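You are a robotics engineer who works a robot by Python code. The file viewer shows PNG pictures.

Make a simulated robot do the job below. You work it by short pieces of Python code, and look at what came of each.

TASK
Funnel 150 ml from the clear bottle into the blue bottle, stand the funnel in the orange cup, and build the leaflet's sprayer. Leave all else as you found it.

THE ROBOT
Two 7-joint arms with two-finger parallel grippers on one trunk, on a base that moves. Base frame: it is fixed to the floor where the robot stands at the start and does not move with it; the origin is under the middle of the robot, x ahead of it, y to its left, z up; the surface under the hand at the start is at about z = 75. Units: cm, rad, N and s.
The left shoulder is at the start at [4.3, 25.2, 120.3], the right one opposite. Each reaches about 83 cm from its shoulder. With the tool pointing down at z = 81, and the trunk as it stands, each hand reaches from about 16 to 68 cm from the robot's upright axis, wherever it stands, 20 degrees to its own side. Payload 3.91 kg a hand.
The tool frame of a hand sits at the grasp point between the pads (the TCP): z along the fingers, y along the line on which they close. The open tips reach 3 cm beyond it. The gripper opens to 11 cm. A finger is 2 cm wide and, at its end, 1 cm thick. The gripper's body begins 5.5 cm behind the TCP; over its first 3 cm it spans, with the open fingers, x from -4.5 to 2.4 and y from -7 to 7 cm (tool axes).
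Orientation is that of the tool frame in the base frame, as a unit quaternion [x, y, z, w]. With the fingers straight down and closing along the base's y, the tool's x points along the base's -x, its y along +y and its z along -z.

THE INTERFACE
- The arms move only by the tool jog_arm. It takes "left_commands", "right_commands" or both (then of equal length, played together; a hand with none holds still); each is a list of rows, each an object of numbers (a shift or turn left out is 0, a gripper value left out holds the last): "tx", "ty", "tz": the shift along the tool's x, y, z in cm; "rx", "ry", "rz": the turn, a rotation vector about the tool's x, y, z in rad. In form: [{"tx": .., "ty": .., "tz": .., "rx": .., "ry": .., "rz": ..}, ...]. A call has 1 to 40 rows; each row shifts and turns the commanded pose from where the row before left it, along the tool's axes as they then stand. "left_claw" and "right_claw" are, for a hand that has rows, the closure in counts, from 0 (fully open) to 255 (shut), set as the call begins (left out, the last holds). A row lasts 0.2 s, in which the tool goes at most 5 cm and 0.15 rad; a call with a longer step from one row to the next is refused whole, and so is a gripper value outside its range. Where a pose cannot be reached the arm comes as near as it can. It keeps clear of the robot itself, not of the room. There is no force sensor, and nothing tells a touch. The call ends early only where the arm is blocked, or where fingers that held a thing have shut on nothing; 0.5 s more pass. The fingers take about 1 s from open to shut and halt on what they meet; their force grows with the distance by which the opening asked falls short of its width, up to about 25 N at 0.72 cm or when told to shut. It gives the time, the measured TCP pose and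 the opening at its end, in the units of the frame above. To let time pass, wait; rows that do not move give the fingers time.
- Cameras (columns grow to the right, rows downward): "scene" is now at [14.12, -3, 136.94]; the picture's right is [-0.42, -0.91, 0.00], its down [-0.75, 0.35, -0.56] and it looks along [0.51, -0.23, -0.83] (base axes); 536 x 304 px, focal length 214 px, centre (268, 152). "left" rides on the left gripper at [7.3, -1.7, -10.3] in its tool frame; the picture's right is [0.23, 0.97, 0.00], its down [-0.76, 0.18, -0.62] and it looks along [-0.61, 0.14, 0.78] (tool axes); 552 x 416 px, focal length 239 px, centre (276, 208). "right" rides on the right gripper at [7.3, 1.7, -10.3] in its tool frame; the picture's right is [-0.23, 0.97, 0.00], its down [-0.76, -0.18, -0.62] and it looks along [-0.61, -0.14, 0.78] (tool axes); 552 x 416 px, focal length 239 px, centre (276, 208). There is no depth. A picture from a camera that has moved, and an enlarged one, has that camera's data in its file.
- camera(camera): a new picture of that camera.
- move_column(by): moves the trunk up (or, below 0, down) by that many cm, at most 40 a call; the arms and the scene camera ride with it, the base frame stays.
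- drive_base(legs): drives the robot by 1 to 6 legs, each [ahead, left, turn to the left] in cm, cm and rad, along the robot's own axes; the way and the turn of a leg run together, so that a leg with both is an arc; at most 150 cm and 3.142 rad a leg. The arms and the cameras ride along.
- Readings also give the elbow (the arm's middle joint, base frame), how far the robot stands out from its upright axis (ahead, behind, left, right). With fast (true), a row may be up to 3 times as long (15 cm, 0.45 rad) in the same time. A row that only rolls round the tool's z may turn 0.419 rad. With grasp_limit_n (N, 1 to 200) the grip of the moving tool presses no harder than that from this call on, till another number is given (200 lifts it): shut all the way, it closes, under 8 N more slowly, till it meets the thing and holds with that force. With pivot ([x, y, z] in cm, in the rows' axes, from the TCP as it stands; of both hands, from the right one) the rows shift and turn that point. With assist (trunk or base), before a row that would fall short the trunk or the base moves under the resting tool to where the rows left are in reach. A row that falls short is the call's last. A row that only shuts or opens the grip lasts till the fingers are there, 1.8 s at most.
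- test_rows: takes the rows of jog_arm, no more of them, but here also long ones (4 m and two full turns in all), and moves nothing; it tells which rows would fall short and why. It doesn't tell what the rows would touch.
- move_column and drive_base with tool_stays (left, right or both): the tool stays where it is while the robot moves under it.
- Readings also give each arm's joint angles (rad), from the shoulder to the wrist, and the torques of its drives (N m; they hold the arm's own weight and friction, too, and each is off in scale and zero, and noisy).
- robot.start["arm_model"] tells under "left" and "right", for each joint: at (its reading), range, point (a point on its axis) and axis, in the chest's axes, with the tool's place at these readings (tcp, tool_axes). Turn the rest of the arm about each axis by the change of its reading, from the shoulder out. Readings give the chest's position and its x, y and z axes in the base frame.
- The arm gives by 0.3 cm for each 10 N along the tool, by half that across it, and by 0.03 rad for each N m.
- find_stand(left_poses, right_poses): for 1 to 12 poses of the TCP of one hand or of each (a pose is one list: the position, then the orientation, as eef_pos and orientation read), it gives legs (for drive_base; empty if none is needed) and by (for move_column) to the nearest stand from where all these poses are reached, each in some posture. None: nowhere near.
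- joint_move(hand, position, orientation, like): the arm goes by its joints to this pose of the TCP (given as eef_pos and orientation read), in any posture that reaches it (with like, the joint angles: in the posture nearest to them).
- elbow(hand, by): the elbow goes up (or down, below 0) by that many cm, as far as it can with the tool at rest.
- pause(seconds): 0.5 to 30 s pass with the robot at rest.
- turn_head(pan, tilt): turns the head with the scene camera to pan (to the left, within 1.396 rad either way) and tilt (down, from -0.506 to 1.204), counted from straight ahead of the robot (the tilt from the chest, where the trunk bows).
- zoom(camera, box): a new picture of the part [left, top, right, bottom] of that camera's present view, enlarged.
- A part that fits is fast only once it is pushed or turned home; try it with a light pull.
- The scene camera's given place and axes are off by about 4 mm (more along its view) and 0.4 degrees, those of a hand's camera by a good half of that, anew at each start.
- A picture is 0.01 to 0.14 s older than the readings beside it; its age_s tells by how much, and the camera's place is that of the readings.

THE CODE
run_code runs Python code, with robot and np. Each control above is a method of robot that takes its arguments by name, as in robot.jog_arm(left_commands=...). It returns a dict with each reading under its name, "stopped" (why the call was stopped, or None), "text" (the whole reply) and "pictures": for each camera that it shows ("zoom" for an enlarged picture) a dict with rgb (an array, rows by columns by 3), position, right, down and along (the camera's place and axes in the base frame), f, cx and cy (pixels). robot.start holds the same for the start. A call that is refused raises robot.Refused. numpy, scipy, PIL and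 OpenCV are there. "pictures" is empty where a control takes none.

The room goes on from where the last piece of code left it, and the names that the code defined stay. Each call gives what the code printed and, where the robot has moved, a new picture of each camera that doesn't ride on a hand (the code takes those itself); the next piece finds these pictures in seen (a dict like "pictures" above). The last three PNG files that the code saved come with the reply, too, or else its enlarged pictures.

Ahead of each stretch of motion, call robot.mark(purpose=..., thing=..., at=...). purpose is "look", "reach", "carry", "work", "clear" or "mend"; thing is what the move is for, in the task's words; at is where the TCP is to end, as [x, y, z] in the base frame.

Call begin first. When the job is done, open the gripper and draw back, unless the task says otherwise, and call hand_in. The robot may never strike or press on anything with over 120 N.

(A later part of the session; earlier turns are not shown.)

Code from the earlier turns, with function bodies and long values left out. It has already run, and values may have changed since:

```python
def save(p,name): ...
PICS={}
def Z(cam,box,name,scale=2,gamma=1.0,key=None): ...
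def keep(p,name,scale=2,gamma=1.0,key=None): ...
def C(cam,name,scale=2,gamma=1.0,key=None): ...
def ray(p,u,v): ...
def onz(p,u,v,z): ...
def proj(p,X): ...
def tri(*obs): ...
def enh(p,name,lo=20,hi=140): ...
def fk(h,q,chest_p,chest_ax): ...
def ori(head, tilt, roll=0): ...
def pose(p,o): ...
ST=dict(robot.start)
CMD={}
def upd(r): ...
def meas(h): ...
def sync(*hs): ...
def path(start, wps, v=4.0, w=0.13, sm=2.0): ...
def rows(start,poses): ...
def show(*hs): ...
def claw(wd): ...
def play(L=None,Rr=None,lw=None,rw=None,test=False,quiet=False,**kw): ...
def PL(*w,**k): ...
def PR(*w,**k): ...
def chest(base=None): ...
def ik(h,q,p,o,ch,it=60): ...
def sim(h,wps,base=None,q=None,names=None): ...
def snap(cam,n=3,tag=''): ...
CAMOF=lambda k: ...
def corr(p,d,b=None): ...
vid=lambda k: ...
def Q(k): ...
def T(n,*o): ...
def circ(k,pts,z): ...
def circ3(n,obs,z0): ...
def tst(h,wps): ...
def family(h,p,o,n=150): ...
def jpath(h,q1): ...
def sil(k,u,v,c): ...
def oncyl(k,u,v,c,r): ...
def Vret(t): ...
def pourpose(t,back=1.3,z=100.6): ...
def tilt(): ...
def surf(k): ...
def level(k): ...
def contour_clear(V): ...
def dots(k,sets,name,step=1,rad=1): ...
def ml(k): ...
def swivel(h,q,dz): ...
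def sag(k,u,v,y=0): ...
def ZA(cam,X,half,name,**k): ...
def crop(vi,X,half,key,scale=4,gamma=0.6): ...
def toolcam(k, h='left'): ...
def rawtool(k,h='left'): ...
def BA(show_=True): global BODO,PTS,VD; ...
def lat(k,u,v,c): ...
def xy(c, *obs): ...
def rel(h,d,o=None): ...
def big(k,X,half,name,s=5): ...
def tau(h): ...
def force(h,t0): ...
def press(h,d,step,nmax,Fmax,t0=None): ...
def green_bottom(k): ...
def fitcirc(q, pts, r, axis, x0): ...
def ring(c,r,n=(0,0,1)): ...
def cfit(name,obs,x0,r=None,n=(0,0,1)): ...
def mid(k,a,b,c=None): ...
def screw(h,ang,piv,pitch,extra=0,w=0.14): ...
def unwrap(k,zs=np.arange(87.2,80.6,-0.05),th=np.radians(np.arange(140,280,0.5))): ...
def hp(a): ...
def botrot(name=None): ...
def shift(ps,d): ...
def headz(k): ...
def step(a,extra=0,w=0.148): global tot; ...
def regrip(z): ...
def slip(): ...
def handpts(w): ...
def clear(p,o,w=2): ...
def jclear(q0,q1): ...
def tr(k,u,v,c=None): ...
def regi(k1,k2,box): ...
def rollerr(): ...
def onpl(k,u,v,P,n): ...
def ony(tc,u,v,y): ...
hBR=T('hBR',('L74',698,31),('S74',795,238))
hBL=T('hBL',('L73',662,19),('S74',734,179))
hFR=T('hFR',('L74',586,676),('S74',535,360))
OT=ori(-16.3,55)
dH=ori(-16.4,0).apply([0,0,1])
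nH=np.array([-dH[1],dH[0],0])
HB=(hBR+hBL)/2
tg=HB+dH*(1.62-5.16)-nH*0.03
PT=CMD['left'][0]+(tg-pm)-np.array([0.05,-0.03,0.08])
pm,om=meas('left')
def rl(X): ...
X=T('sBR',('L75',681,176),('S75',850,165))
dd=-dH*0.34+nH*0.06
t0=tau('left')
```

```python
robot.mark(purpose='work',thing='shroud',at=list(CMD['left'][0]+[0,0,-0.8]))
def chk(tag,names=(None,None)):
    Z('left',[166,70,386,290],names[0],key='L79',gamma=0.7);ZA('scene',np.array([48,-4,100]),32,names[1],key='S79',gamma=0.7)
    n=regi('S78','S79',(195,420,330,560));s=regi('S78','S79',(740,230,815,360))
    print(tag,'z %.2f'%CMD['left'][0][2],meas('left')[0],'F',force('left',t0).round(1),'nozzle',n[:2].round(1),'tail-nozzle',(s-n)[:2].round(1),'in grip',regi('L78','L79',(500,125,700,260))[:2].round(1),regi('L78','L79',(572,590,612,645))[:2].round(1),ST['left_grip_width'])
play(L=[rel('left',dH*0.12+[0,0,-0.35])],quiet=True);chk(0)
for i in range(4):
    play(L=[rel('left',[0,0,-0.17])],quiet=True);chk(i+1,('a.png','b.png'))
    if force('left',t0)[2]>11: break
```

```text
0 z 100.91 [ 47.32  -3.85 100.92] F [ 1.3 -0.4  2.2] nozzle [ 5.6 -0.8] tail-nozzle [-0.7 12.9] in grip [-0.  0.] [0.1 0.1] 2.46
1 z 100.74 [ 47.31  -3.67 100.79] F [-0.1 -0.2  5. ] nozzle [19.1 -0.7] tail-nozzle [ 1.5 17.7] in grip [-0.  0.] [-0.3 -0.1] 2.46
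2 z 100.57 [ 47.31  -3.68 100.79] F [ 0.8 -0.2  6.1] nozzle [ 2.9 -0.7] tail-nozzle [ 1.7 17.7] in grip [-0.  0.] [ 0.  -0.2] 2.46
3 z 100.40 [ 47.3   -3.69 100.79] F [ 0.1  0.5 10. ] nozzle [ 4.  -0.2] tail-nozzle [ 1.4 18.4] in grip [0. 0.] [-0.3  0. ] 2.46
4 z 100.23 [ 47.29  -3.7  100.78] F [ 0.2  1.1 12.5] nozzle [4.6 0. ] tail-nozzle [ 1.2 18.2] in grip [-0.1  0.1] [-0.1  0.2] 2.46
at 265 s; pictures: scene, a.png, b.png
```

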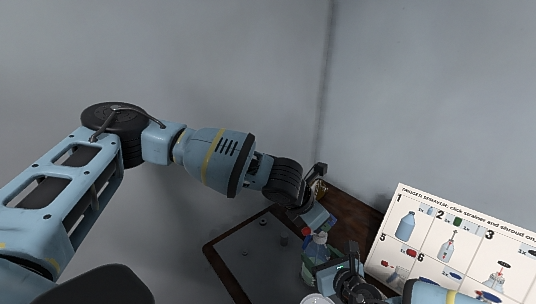

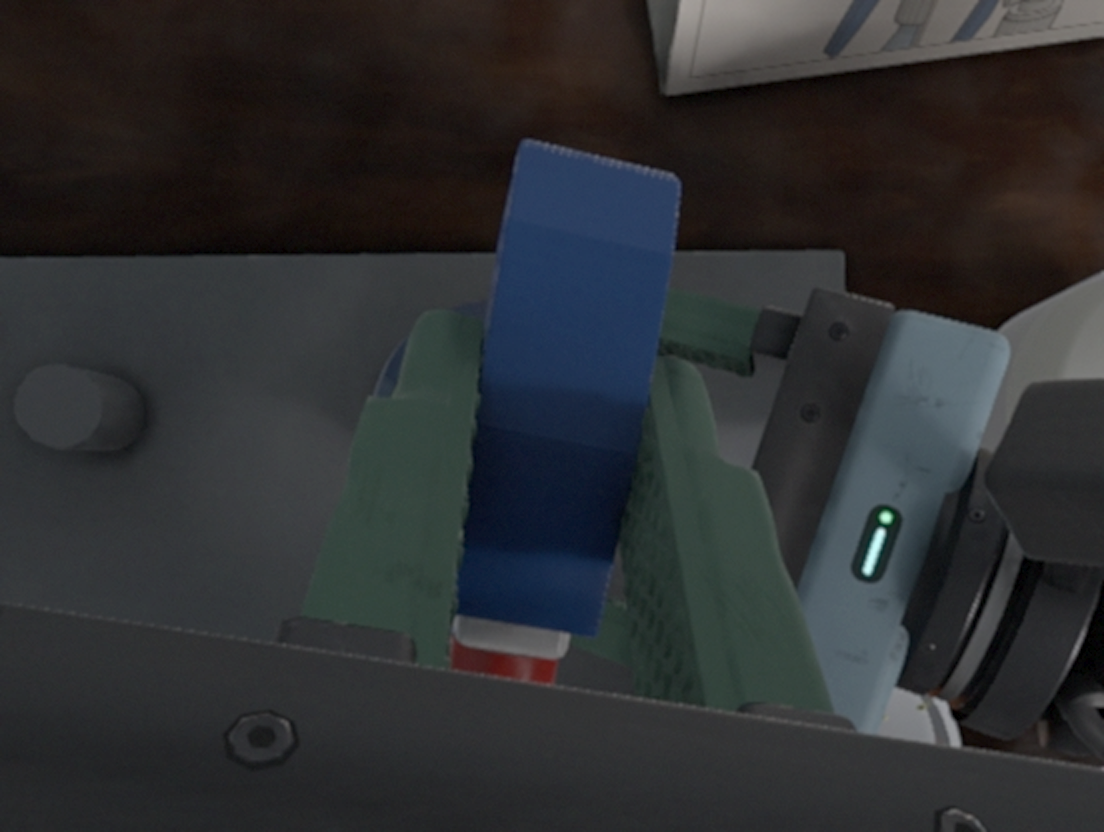

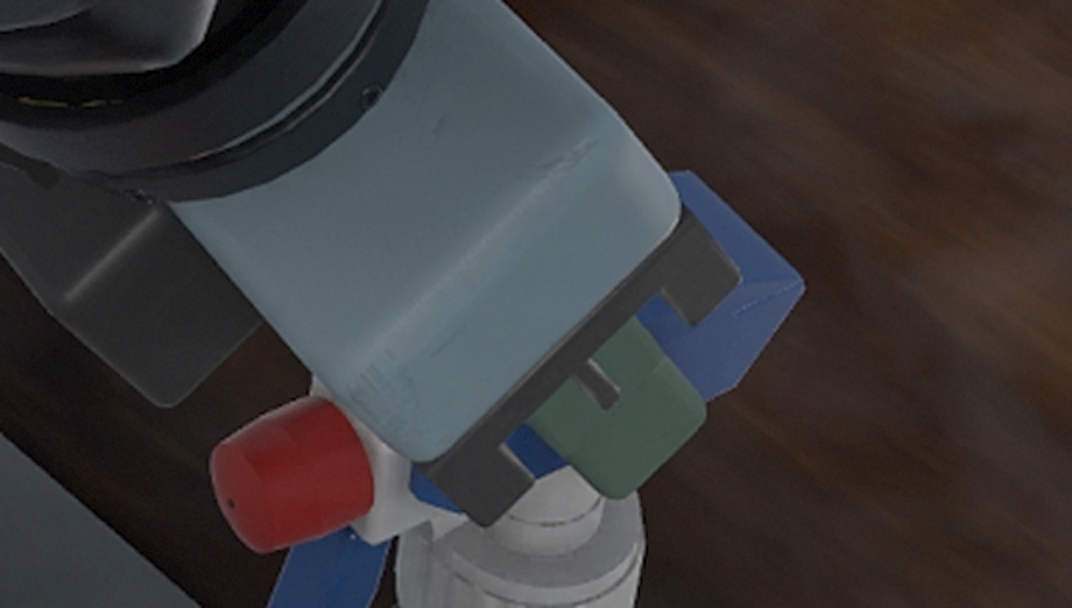

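```python
play(L=[rel('left',[0,0,-0.2])],quiet=True);chk('press',(None,'c.png'))
PICS['S80']=PICS['S79']
p=CMD['left'][0].copy();p[2]=101.05
play(L=PL((p,None,0.4),sm=0),quiet=True);chk('pull',('a.png','b.png'));show()
```

```text
press z 100.03 [ 47.34  -3.72 100.77] F [-2.5  1.3 16.5] nozzle [ 8.7 -2.3] tail-nozzle [ 0.7 19.8] in grip [-0.7  0.5] [0.6 0.7] 2.46
pull z 101.05 [ 47.33  -3.7  100.78] F [ 1.6 -0.2  1.2] nozzle [20.2 -0.8] tail-nozzle [ 2.1 18.4] in grip [-0.5  0.8] [0.7 0.8] 2.46
left [ 47.33  -3.7  100.78] err [-0.037  0.063 -0.27 ] rot [ 0.001 -0.001 -0.006] grip 2.46 elbow [16.67, 21.05, 124.9]
  q [2.131, 0.791, -1.991, 1.967, 1.14, -0.82, -2.255] tau [16.41, 1.07, 5.95, -0.34, 0.04, 0.11, -0.2]
right [47.84 -5.85 87.82] err [-0.015 -0.03   0.038] rot [-0.001 -0.001  0.   ] grip 7.03 elbow [39.13, -45.69, 114.55]
  q [1.778, 0.003, -2.236, 1.379, -0.407, -0.489, -0.904] tau [19.41, -1.02, 7.52, 0.1, -0.48, -0.62, 0.09]
at 266 s; pictures: scene, c.png, a.png, b.png
```

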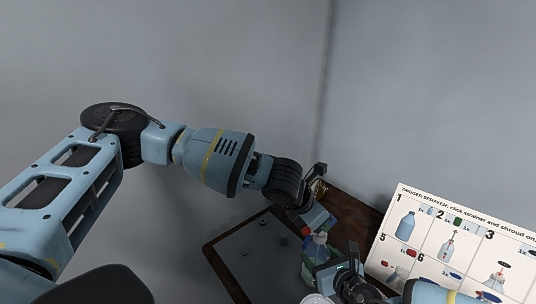

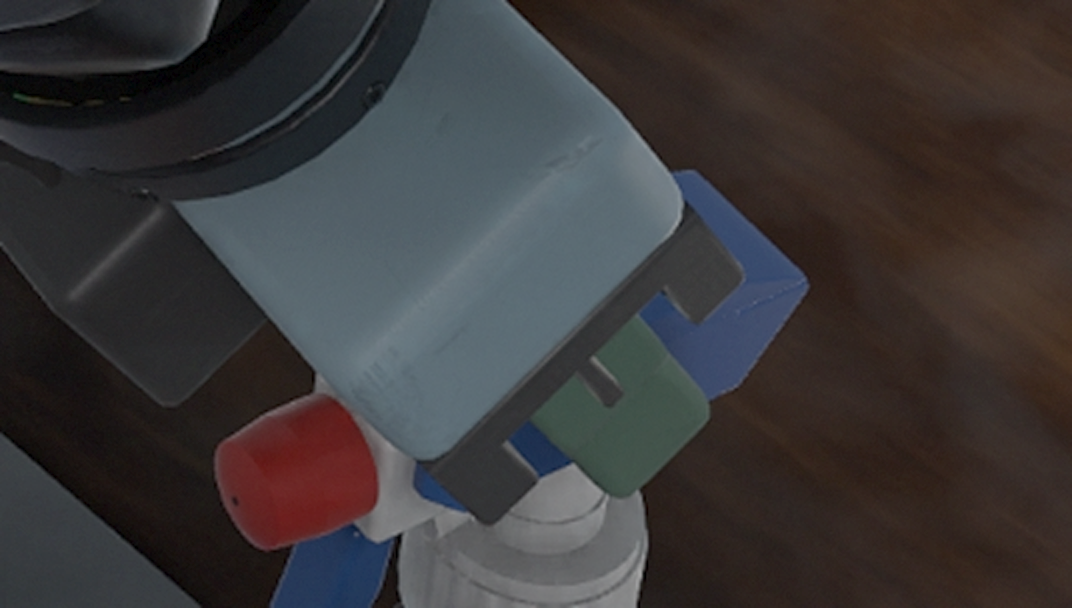

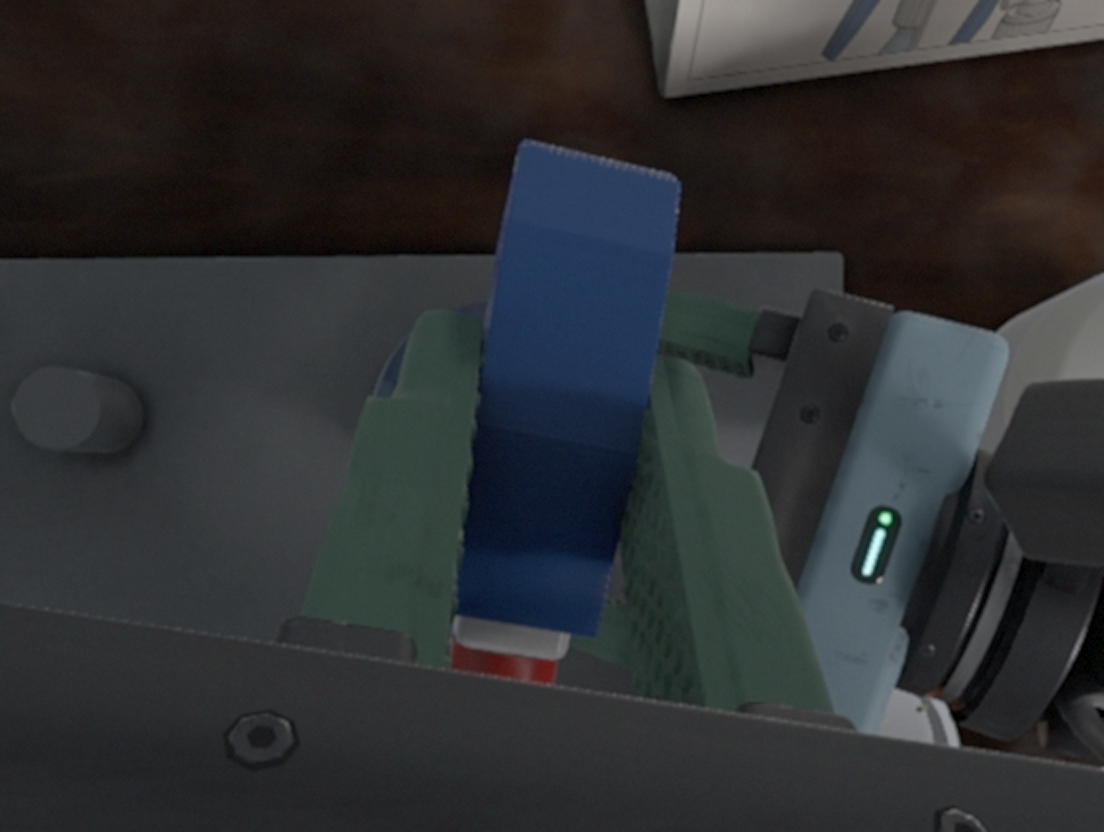

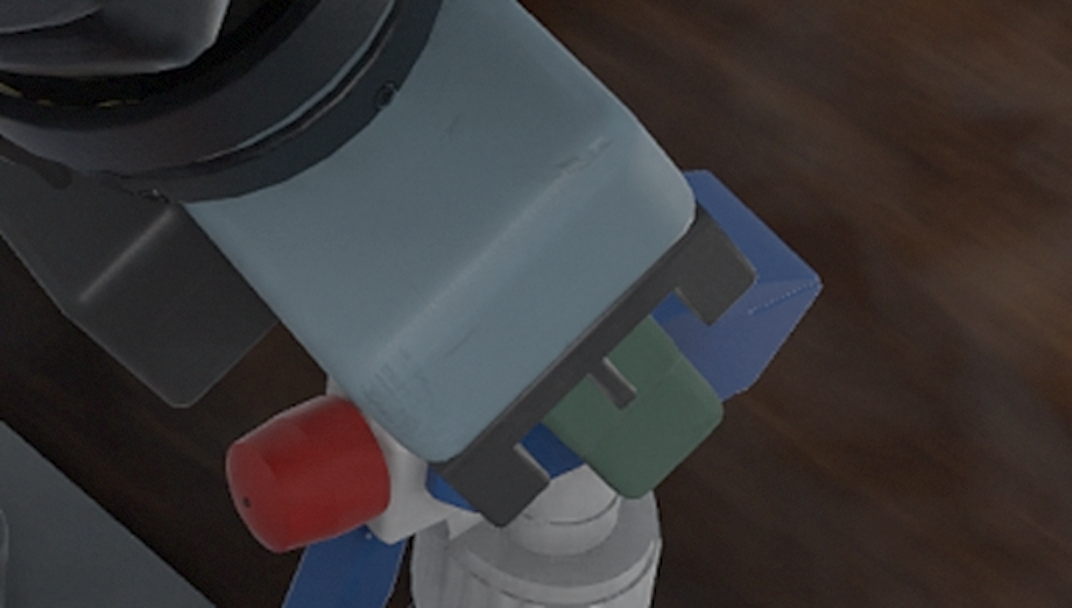

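```python
for i in range(3):
    play(L=[rel('left',[0,0,0.2])],quiet=True);chk('pull',('a.png','b.png'));print(tau('left'),tau('right'))
    if force('left',t0)[2]<-3.5 or meas('left')[0][2]>101.1: break
```

```text
pull z 101.25 [ 47.38  -3.75 100.97] F [ 2.1 -0.6 -3. ] nozzle [ 3.6 -7.3] tail-nozzle [ 2.3 19.4] in grip [-0.5  0.6] [0.8 0.6] 2.46
[19.2   0.66  7.23 -0.4  -0.3   0.25 -0.17] [18.62 -0.18  7.18 -0.86 -0.35 -0.59 -0.02]
pull z 101.45 [ 47.32  -3.77 101.17] F [ 3.4 -0.6 -7.6] nozzle [  3.4 -12.4] tail-nozzle [ 3.1 18.2] in grip [-0.5  0.6] [0.6 0.8] 2.46
[20.77  1.35  9.02 -0.22 -0.47  0.55 -0.15] [17.35  0.33  4.97 -0.77  0.12 -0.31 -0.03]
at 267 s; pictures: scene, a.png, b.png
```

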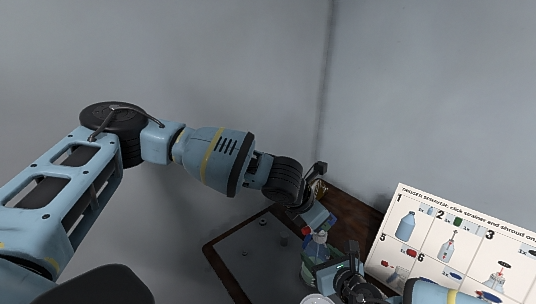

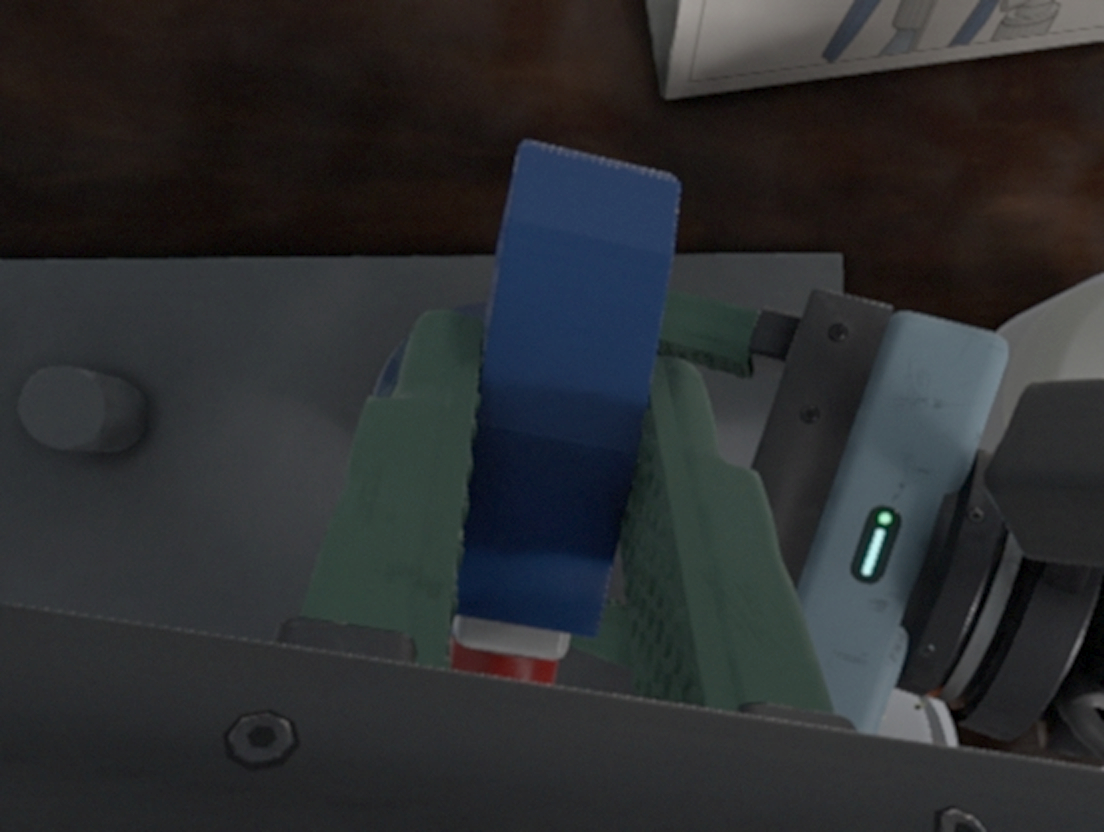

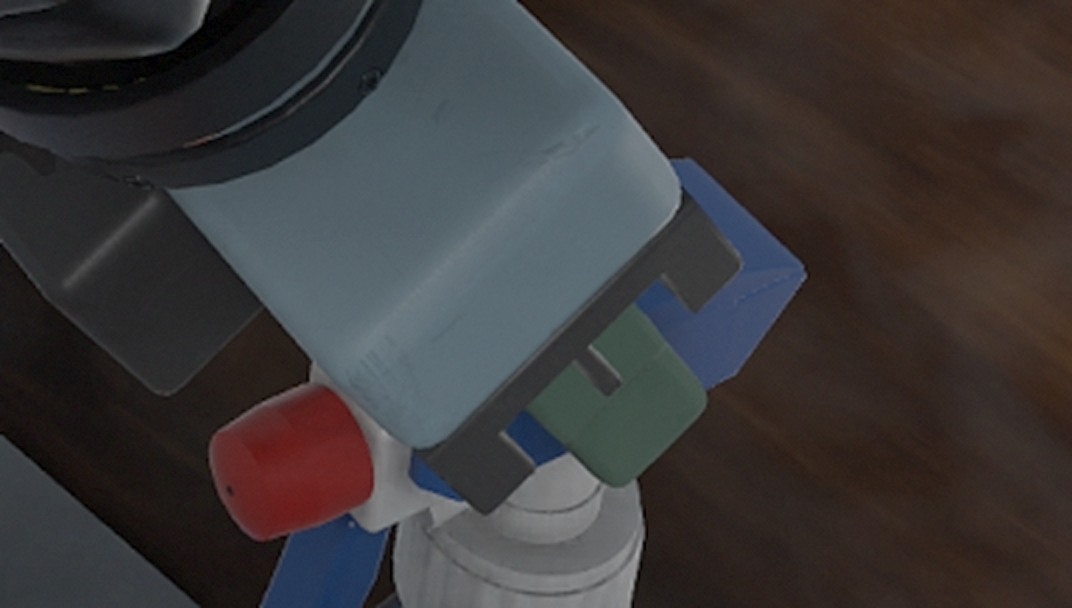

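```python
p=CMD['left'][0].copy();p[2]=100.72
play(L=PL((p,None,0.4),sm=0),quiet=True);chk('down')
dT=OT.apply([0,0,1]);endL=np.array([35,3,106.])
w=[(p-dT*5,OT,2.0),(endL,ori(-16,45))];tst('left',w);sim('left',w)
print(np.array([clear(p_,o,6) for p_,o in PL(*w)]).round(1).T)
dB=CMD['right'][1].apply([0,0,1]);wr=[(CMD['right'][0]-dB*9,CMD['right'][1],2.0),((41,-22,100),ori(58,24))];tst('right',wr);sim('right',wr)
robot.mark(purpose='clear',thing='shroud',at=list(endL))
play(L=[rel('left',[0,0,0])],lw=5.5,quiet=True);print(ST['left_grip_width'])
if ST['left_grip_width']>4.5: play(L=PL(*w))
ZA('scene',np.array([48,-4,97]),32,'a.png',key='S81',gamma=0.7);C('left','b.png',key='L81',gamma=0.7);ZA('left',np.array([47.5,-4,99]),60,'c.png',key='L82',gamma=0.7)
```

```text
down z 100.72 [ 47.34  -3.76 100.85] F [-2.   0.4  2.7] nozzle [ 8.3 -4.4] tail-nozzle [ 1.7 19.8] in grip [-0.5  0.6] [0.7 0.8] 2.46
left every row is in reach
[ 44.615  -2.958 104.816] q [ 2.23  0.88 -1.97  2.07  1.22 -0.89 -2.28] err 0.000 elbow [ 14.  22. 127.] maxy 22
[ 35.   3. 106.] q [ 2.28  1.35 -2.02  2.43  1.02 -0.84 -2.33] err 0.000 elbow [ -0.  28. 123.] maxy 28
[[ 0.7  0.5  0.7  0.7  2.8  5.7  8.   8.9]
 [12.5 13.2 14.3 15.2 15.8 16.4 17.  17.3]
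 [ 0.   0.   0.5  1.6  2.9  5.4  7.4  8.1]]
right every row is in reach
[ 44.38  -13.272  91.443] q [ 1.92  0.2  -2.29  1.79 -0.37 -0.66 -0.96] err 0.000 elbow [ 40. -52. 119.] maxy -47
[ 41 -22 100] q [ 2.18  0.41 -2.34  2.25 -0.19 -0.89 -1.04] err 0.000 elbow [ 40. -59. 127.] maxy -54
5.45
t 271.0 rows 8
left [ 34.64   2.79 105.8 ] err [-0.36 -0.21 -0.2 ] rot [-0.001 -0.003 -0.003] grip 5.45 elbow [-0.15, 27.81, 122.6]
  q [2.251, 1.351, -2.007, 2.44, 1.0, -0.84, -2.314] tau [10.91, -1.04, 5.36, 0.72, -0.27, 0.38, -0.29]
at 271 s; pictures: scene, a.png, b.png, c.png
```

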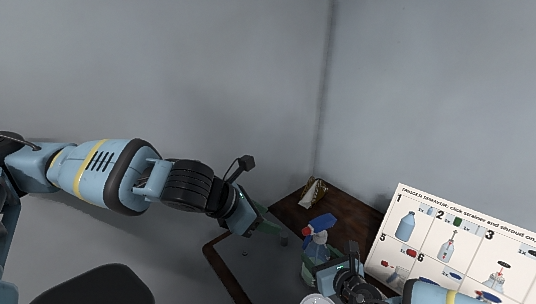

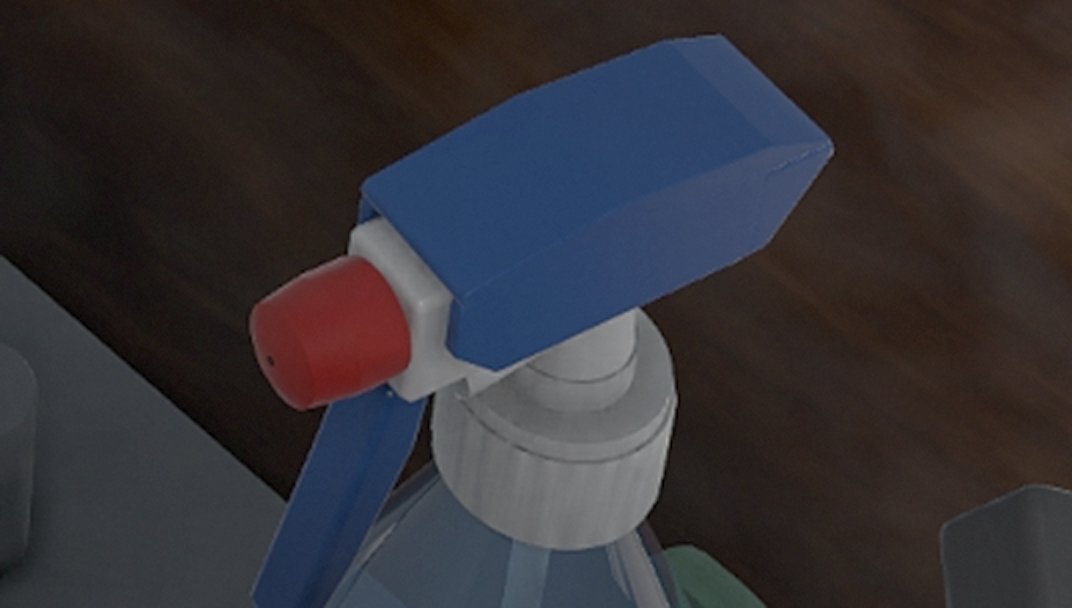

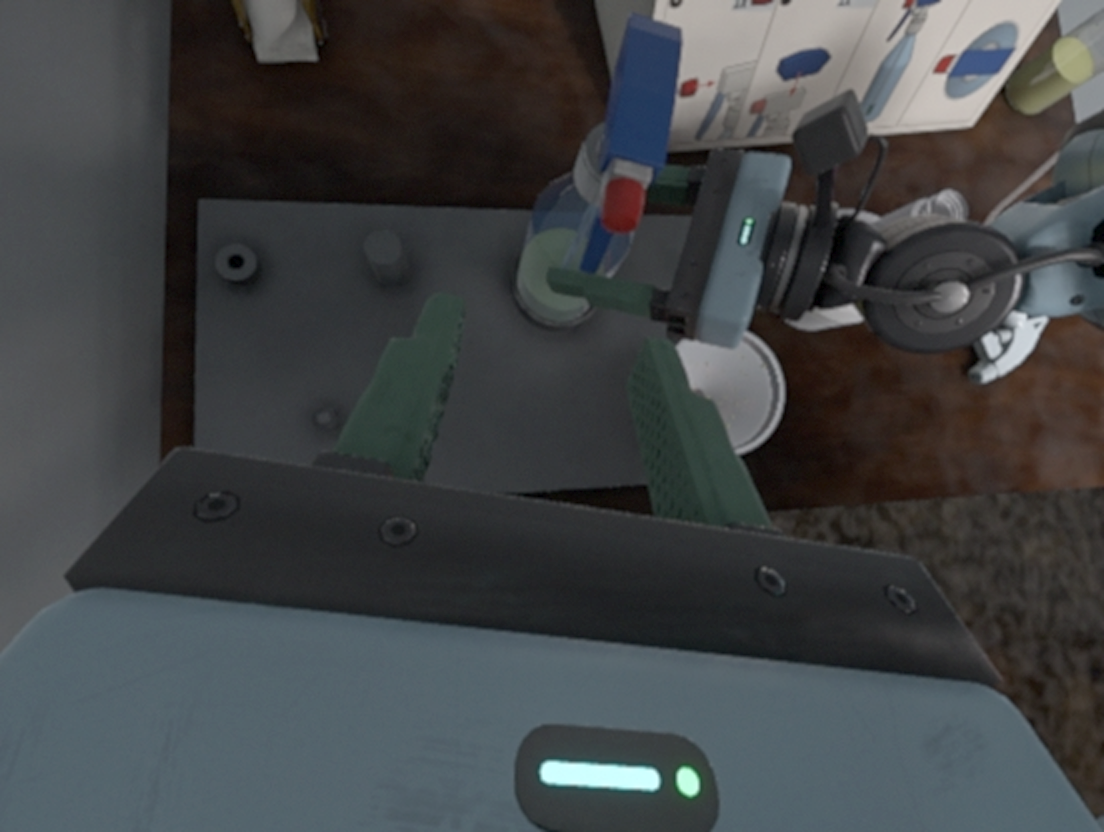

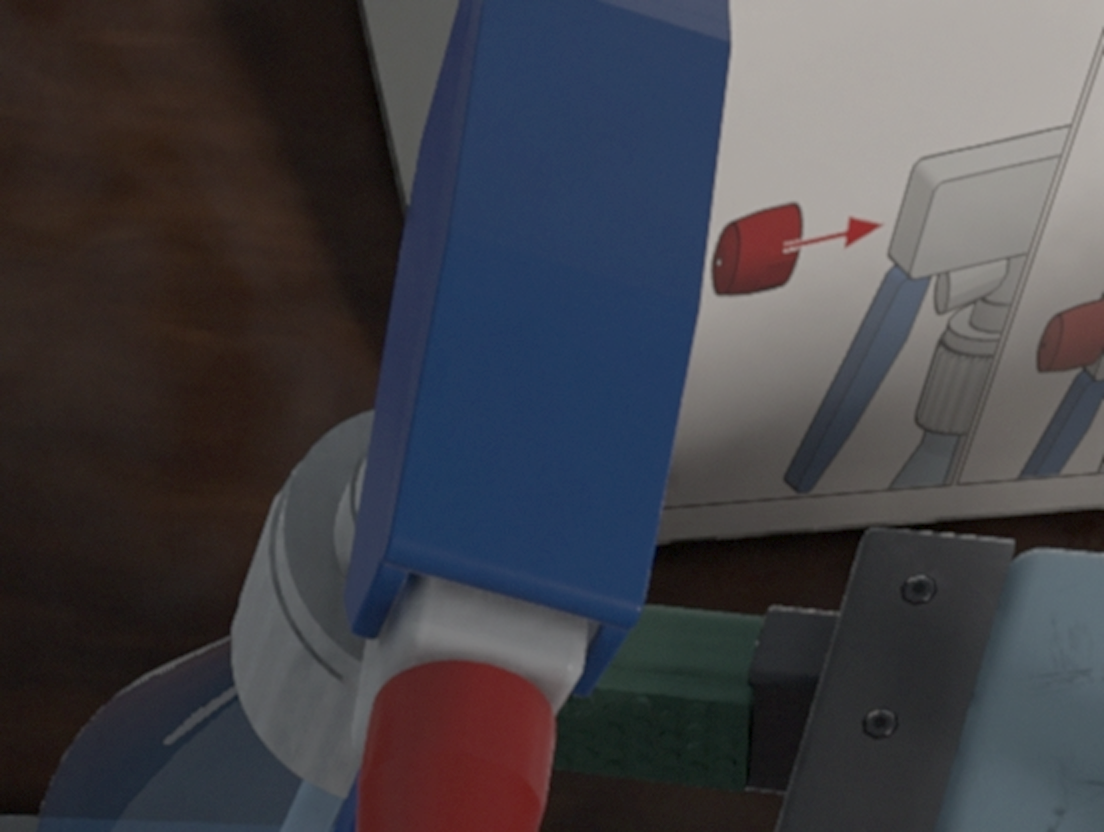

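```python
robot.mark(purpose='clear',thing='blue bottle',at=[41,-22,100])
play(Rr=[rel('right',[0,0,0])],rw=10.5,quiet=True);print(ST['right_grip_width'])
if ST['right_grip_width']>9.5:
    wr=[(CMD['right'][0]-dB*8+[0,0,0.6],CMD['right'][1],2.0),((41,-22,100),ori(58,24))]
    play(Rr=PR(*wr))
C('left','a.png',key='L83',gamma=0.7);C('right','b.png',key='R83',gamma=0.7);Z('scene',[250,195,440,304],'c.png',key='S83',gamma=0.7)
```

```text
10.51
t 273.9 rows 10
right [ 41.08 -21.96  99.92] err [ 0.08  0.04 -0.08] rot [-0.002 -0.003  0.001] grip 10.51 elbow [39.63, -61.27, 124.76]
  q [2.107, 0.478, -2.253, 2.255, -0.152, -0.866, -1.171] tau [14.89, -0.26, 6.8, 0.51, -0.73, -0.29, 0.08]
at 274 s; pictures: scene, a.png, b.png, c.png
```

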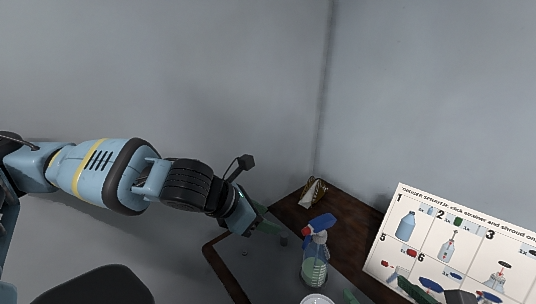

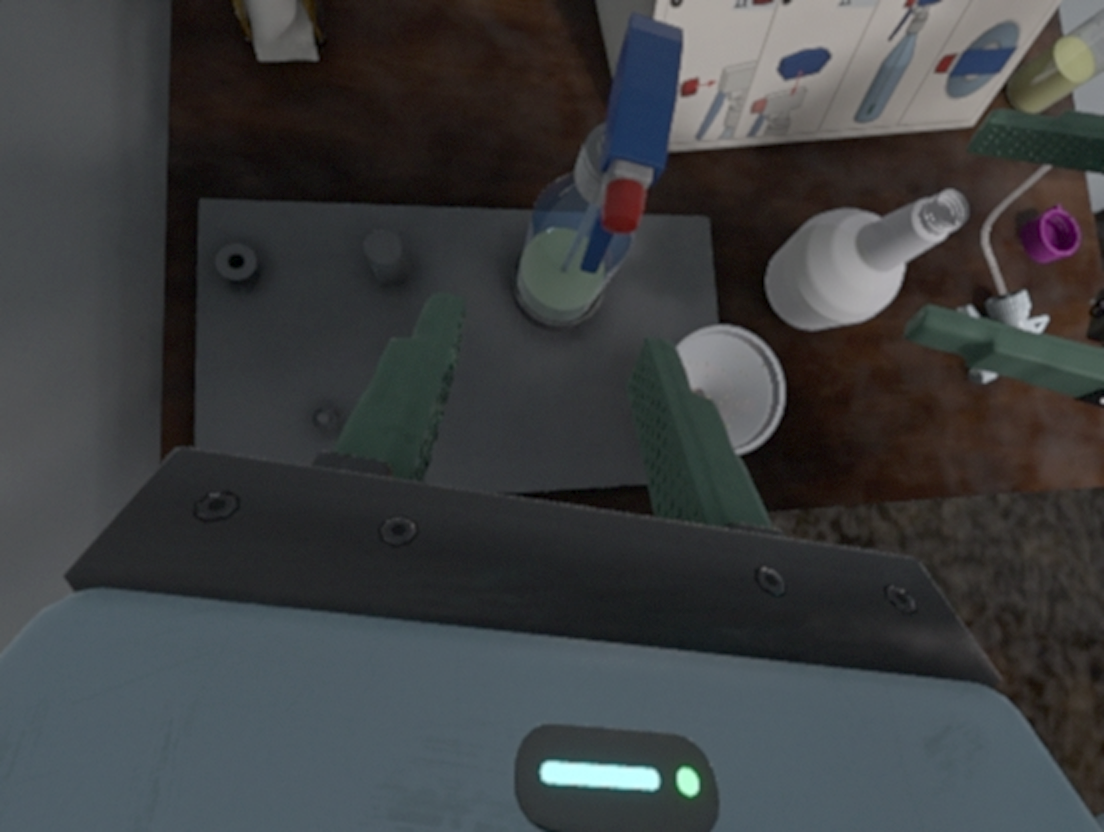

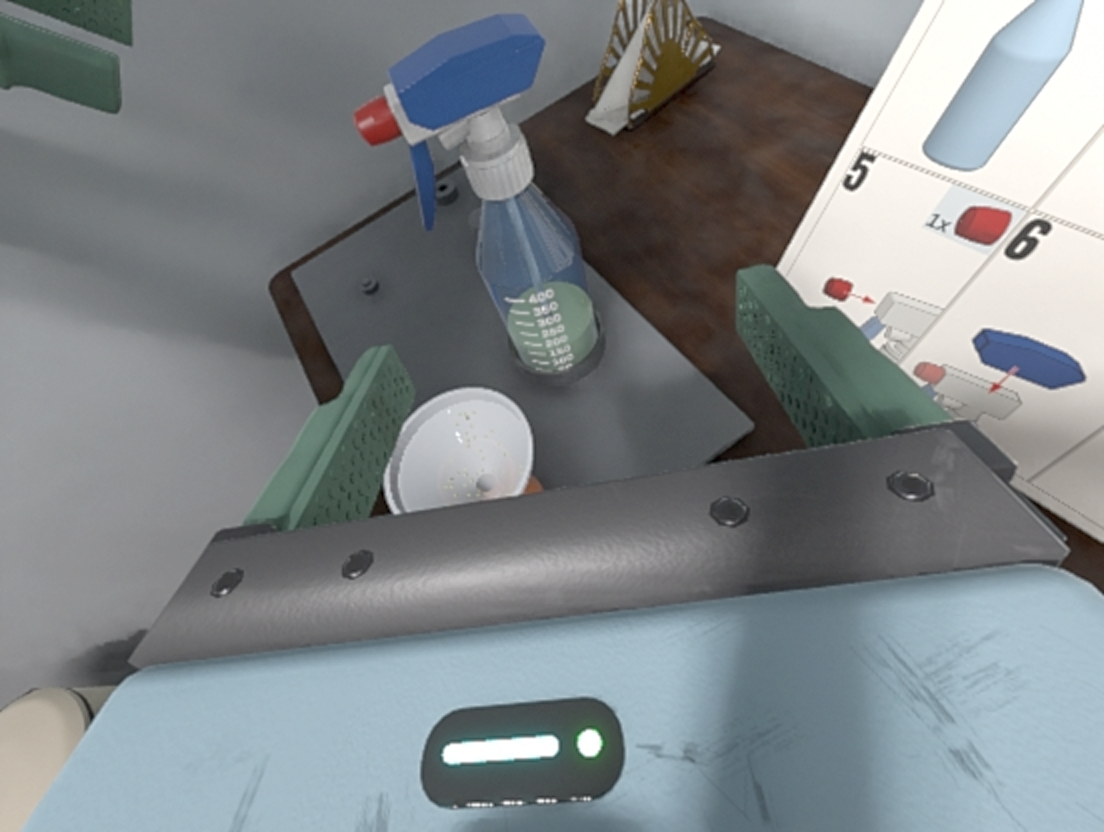

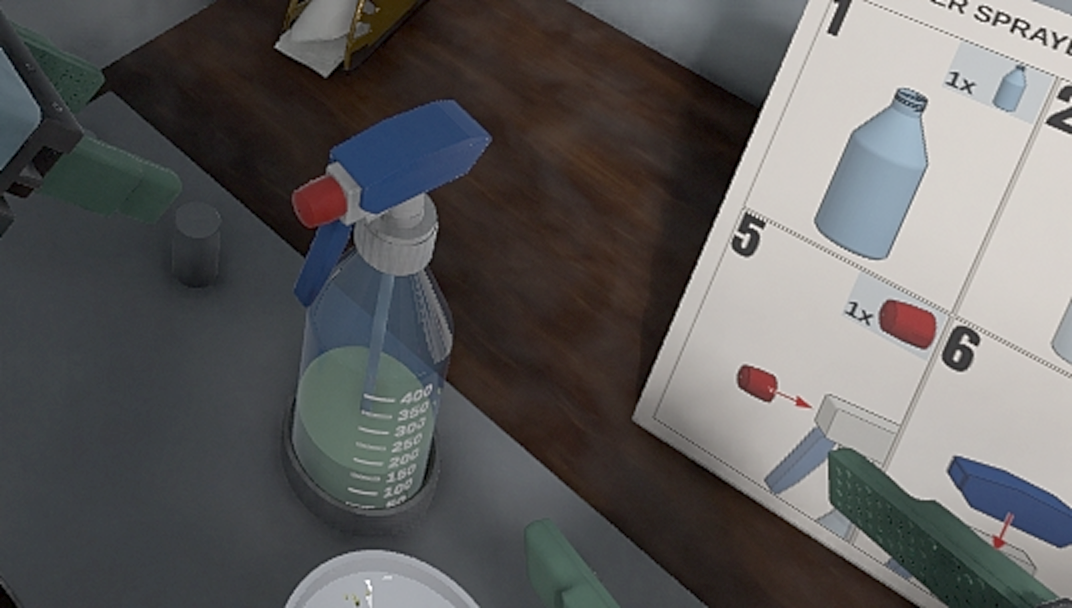

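```python
Z('right',[165,0,290,105],'a.png',key='R84',gamma=0.9);Z('right',[235,130,320,200],'b.png',key='R85',gamma=0.8);Z('right',[170,170,310,270],'c.png',key='R86',gamma=0.8)
print(regi('L81','L83',(730,370,800,460)))
```

```text
[0.441 0.442 0.995]
at 274 s; pictures: a.png, b.png, c.png
```

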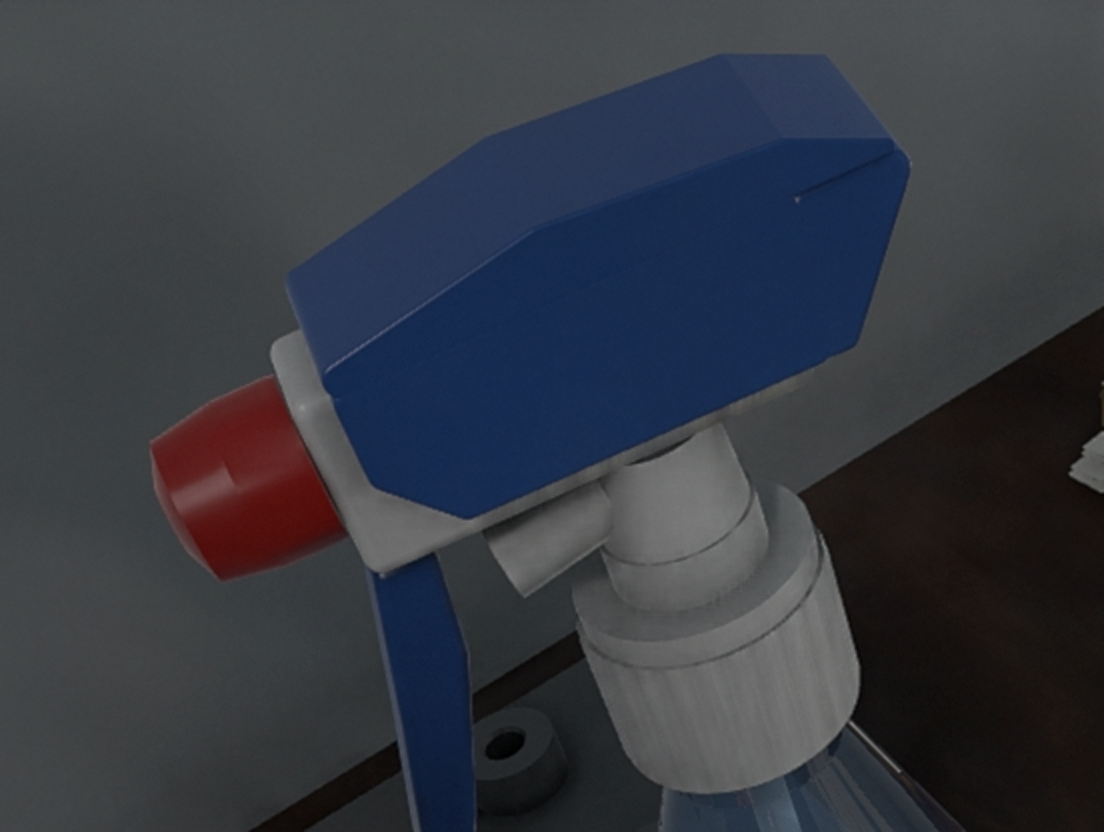

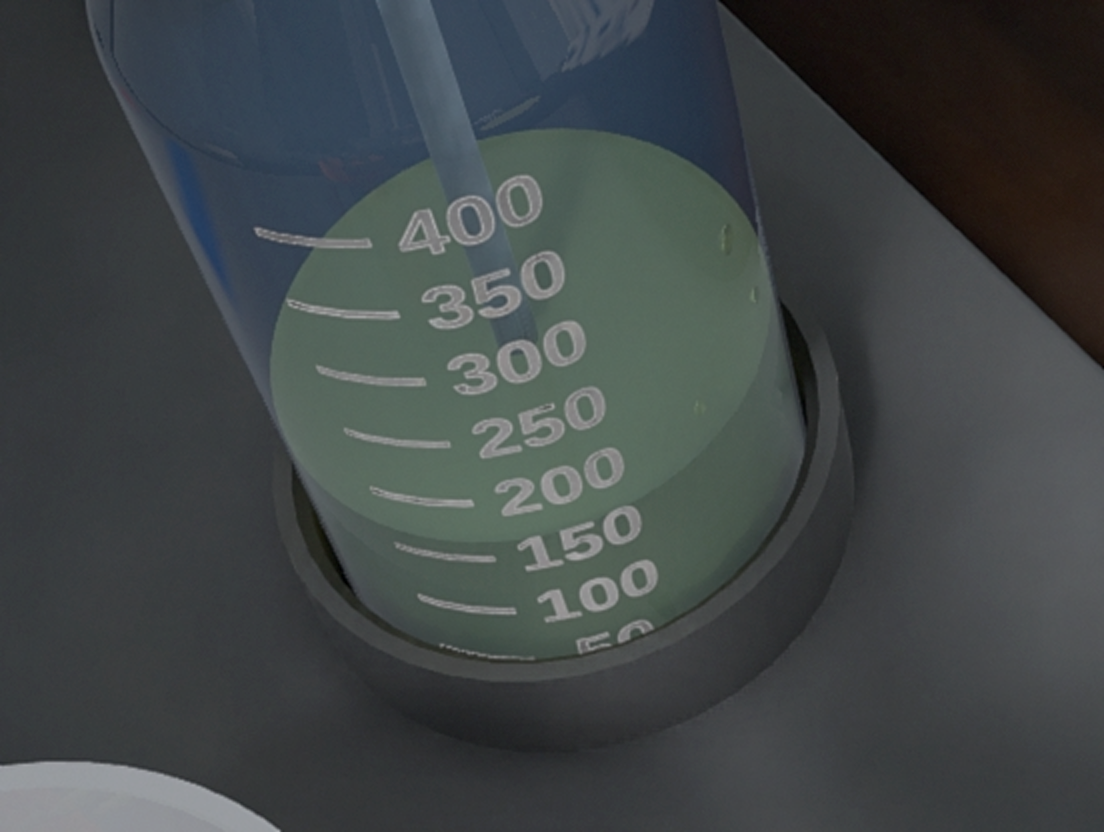

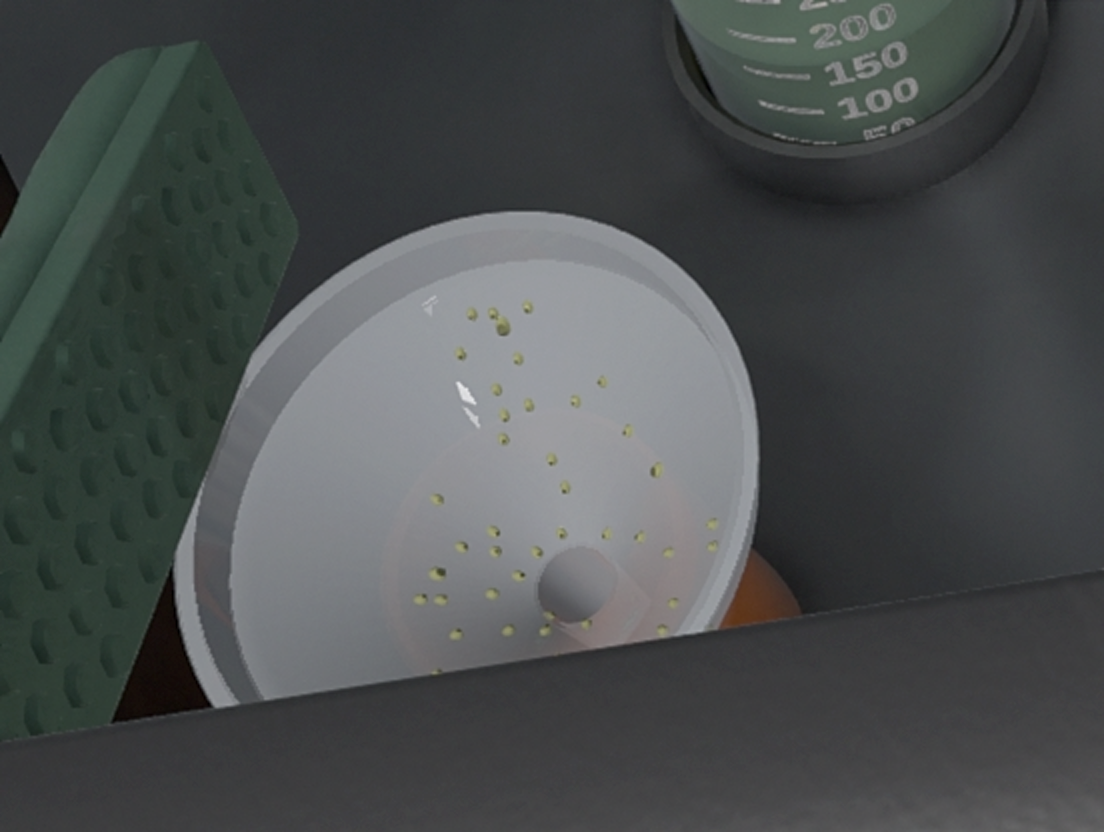

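Request:
hand_in()

```text
Handed in.
```

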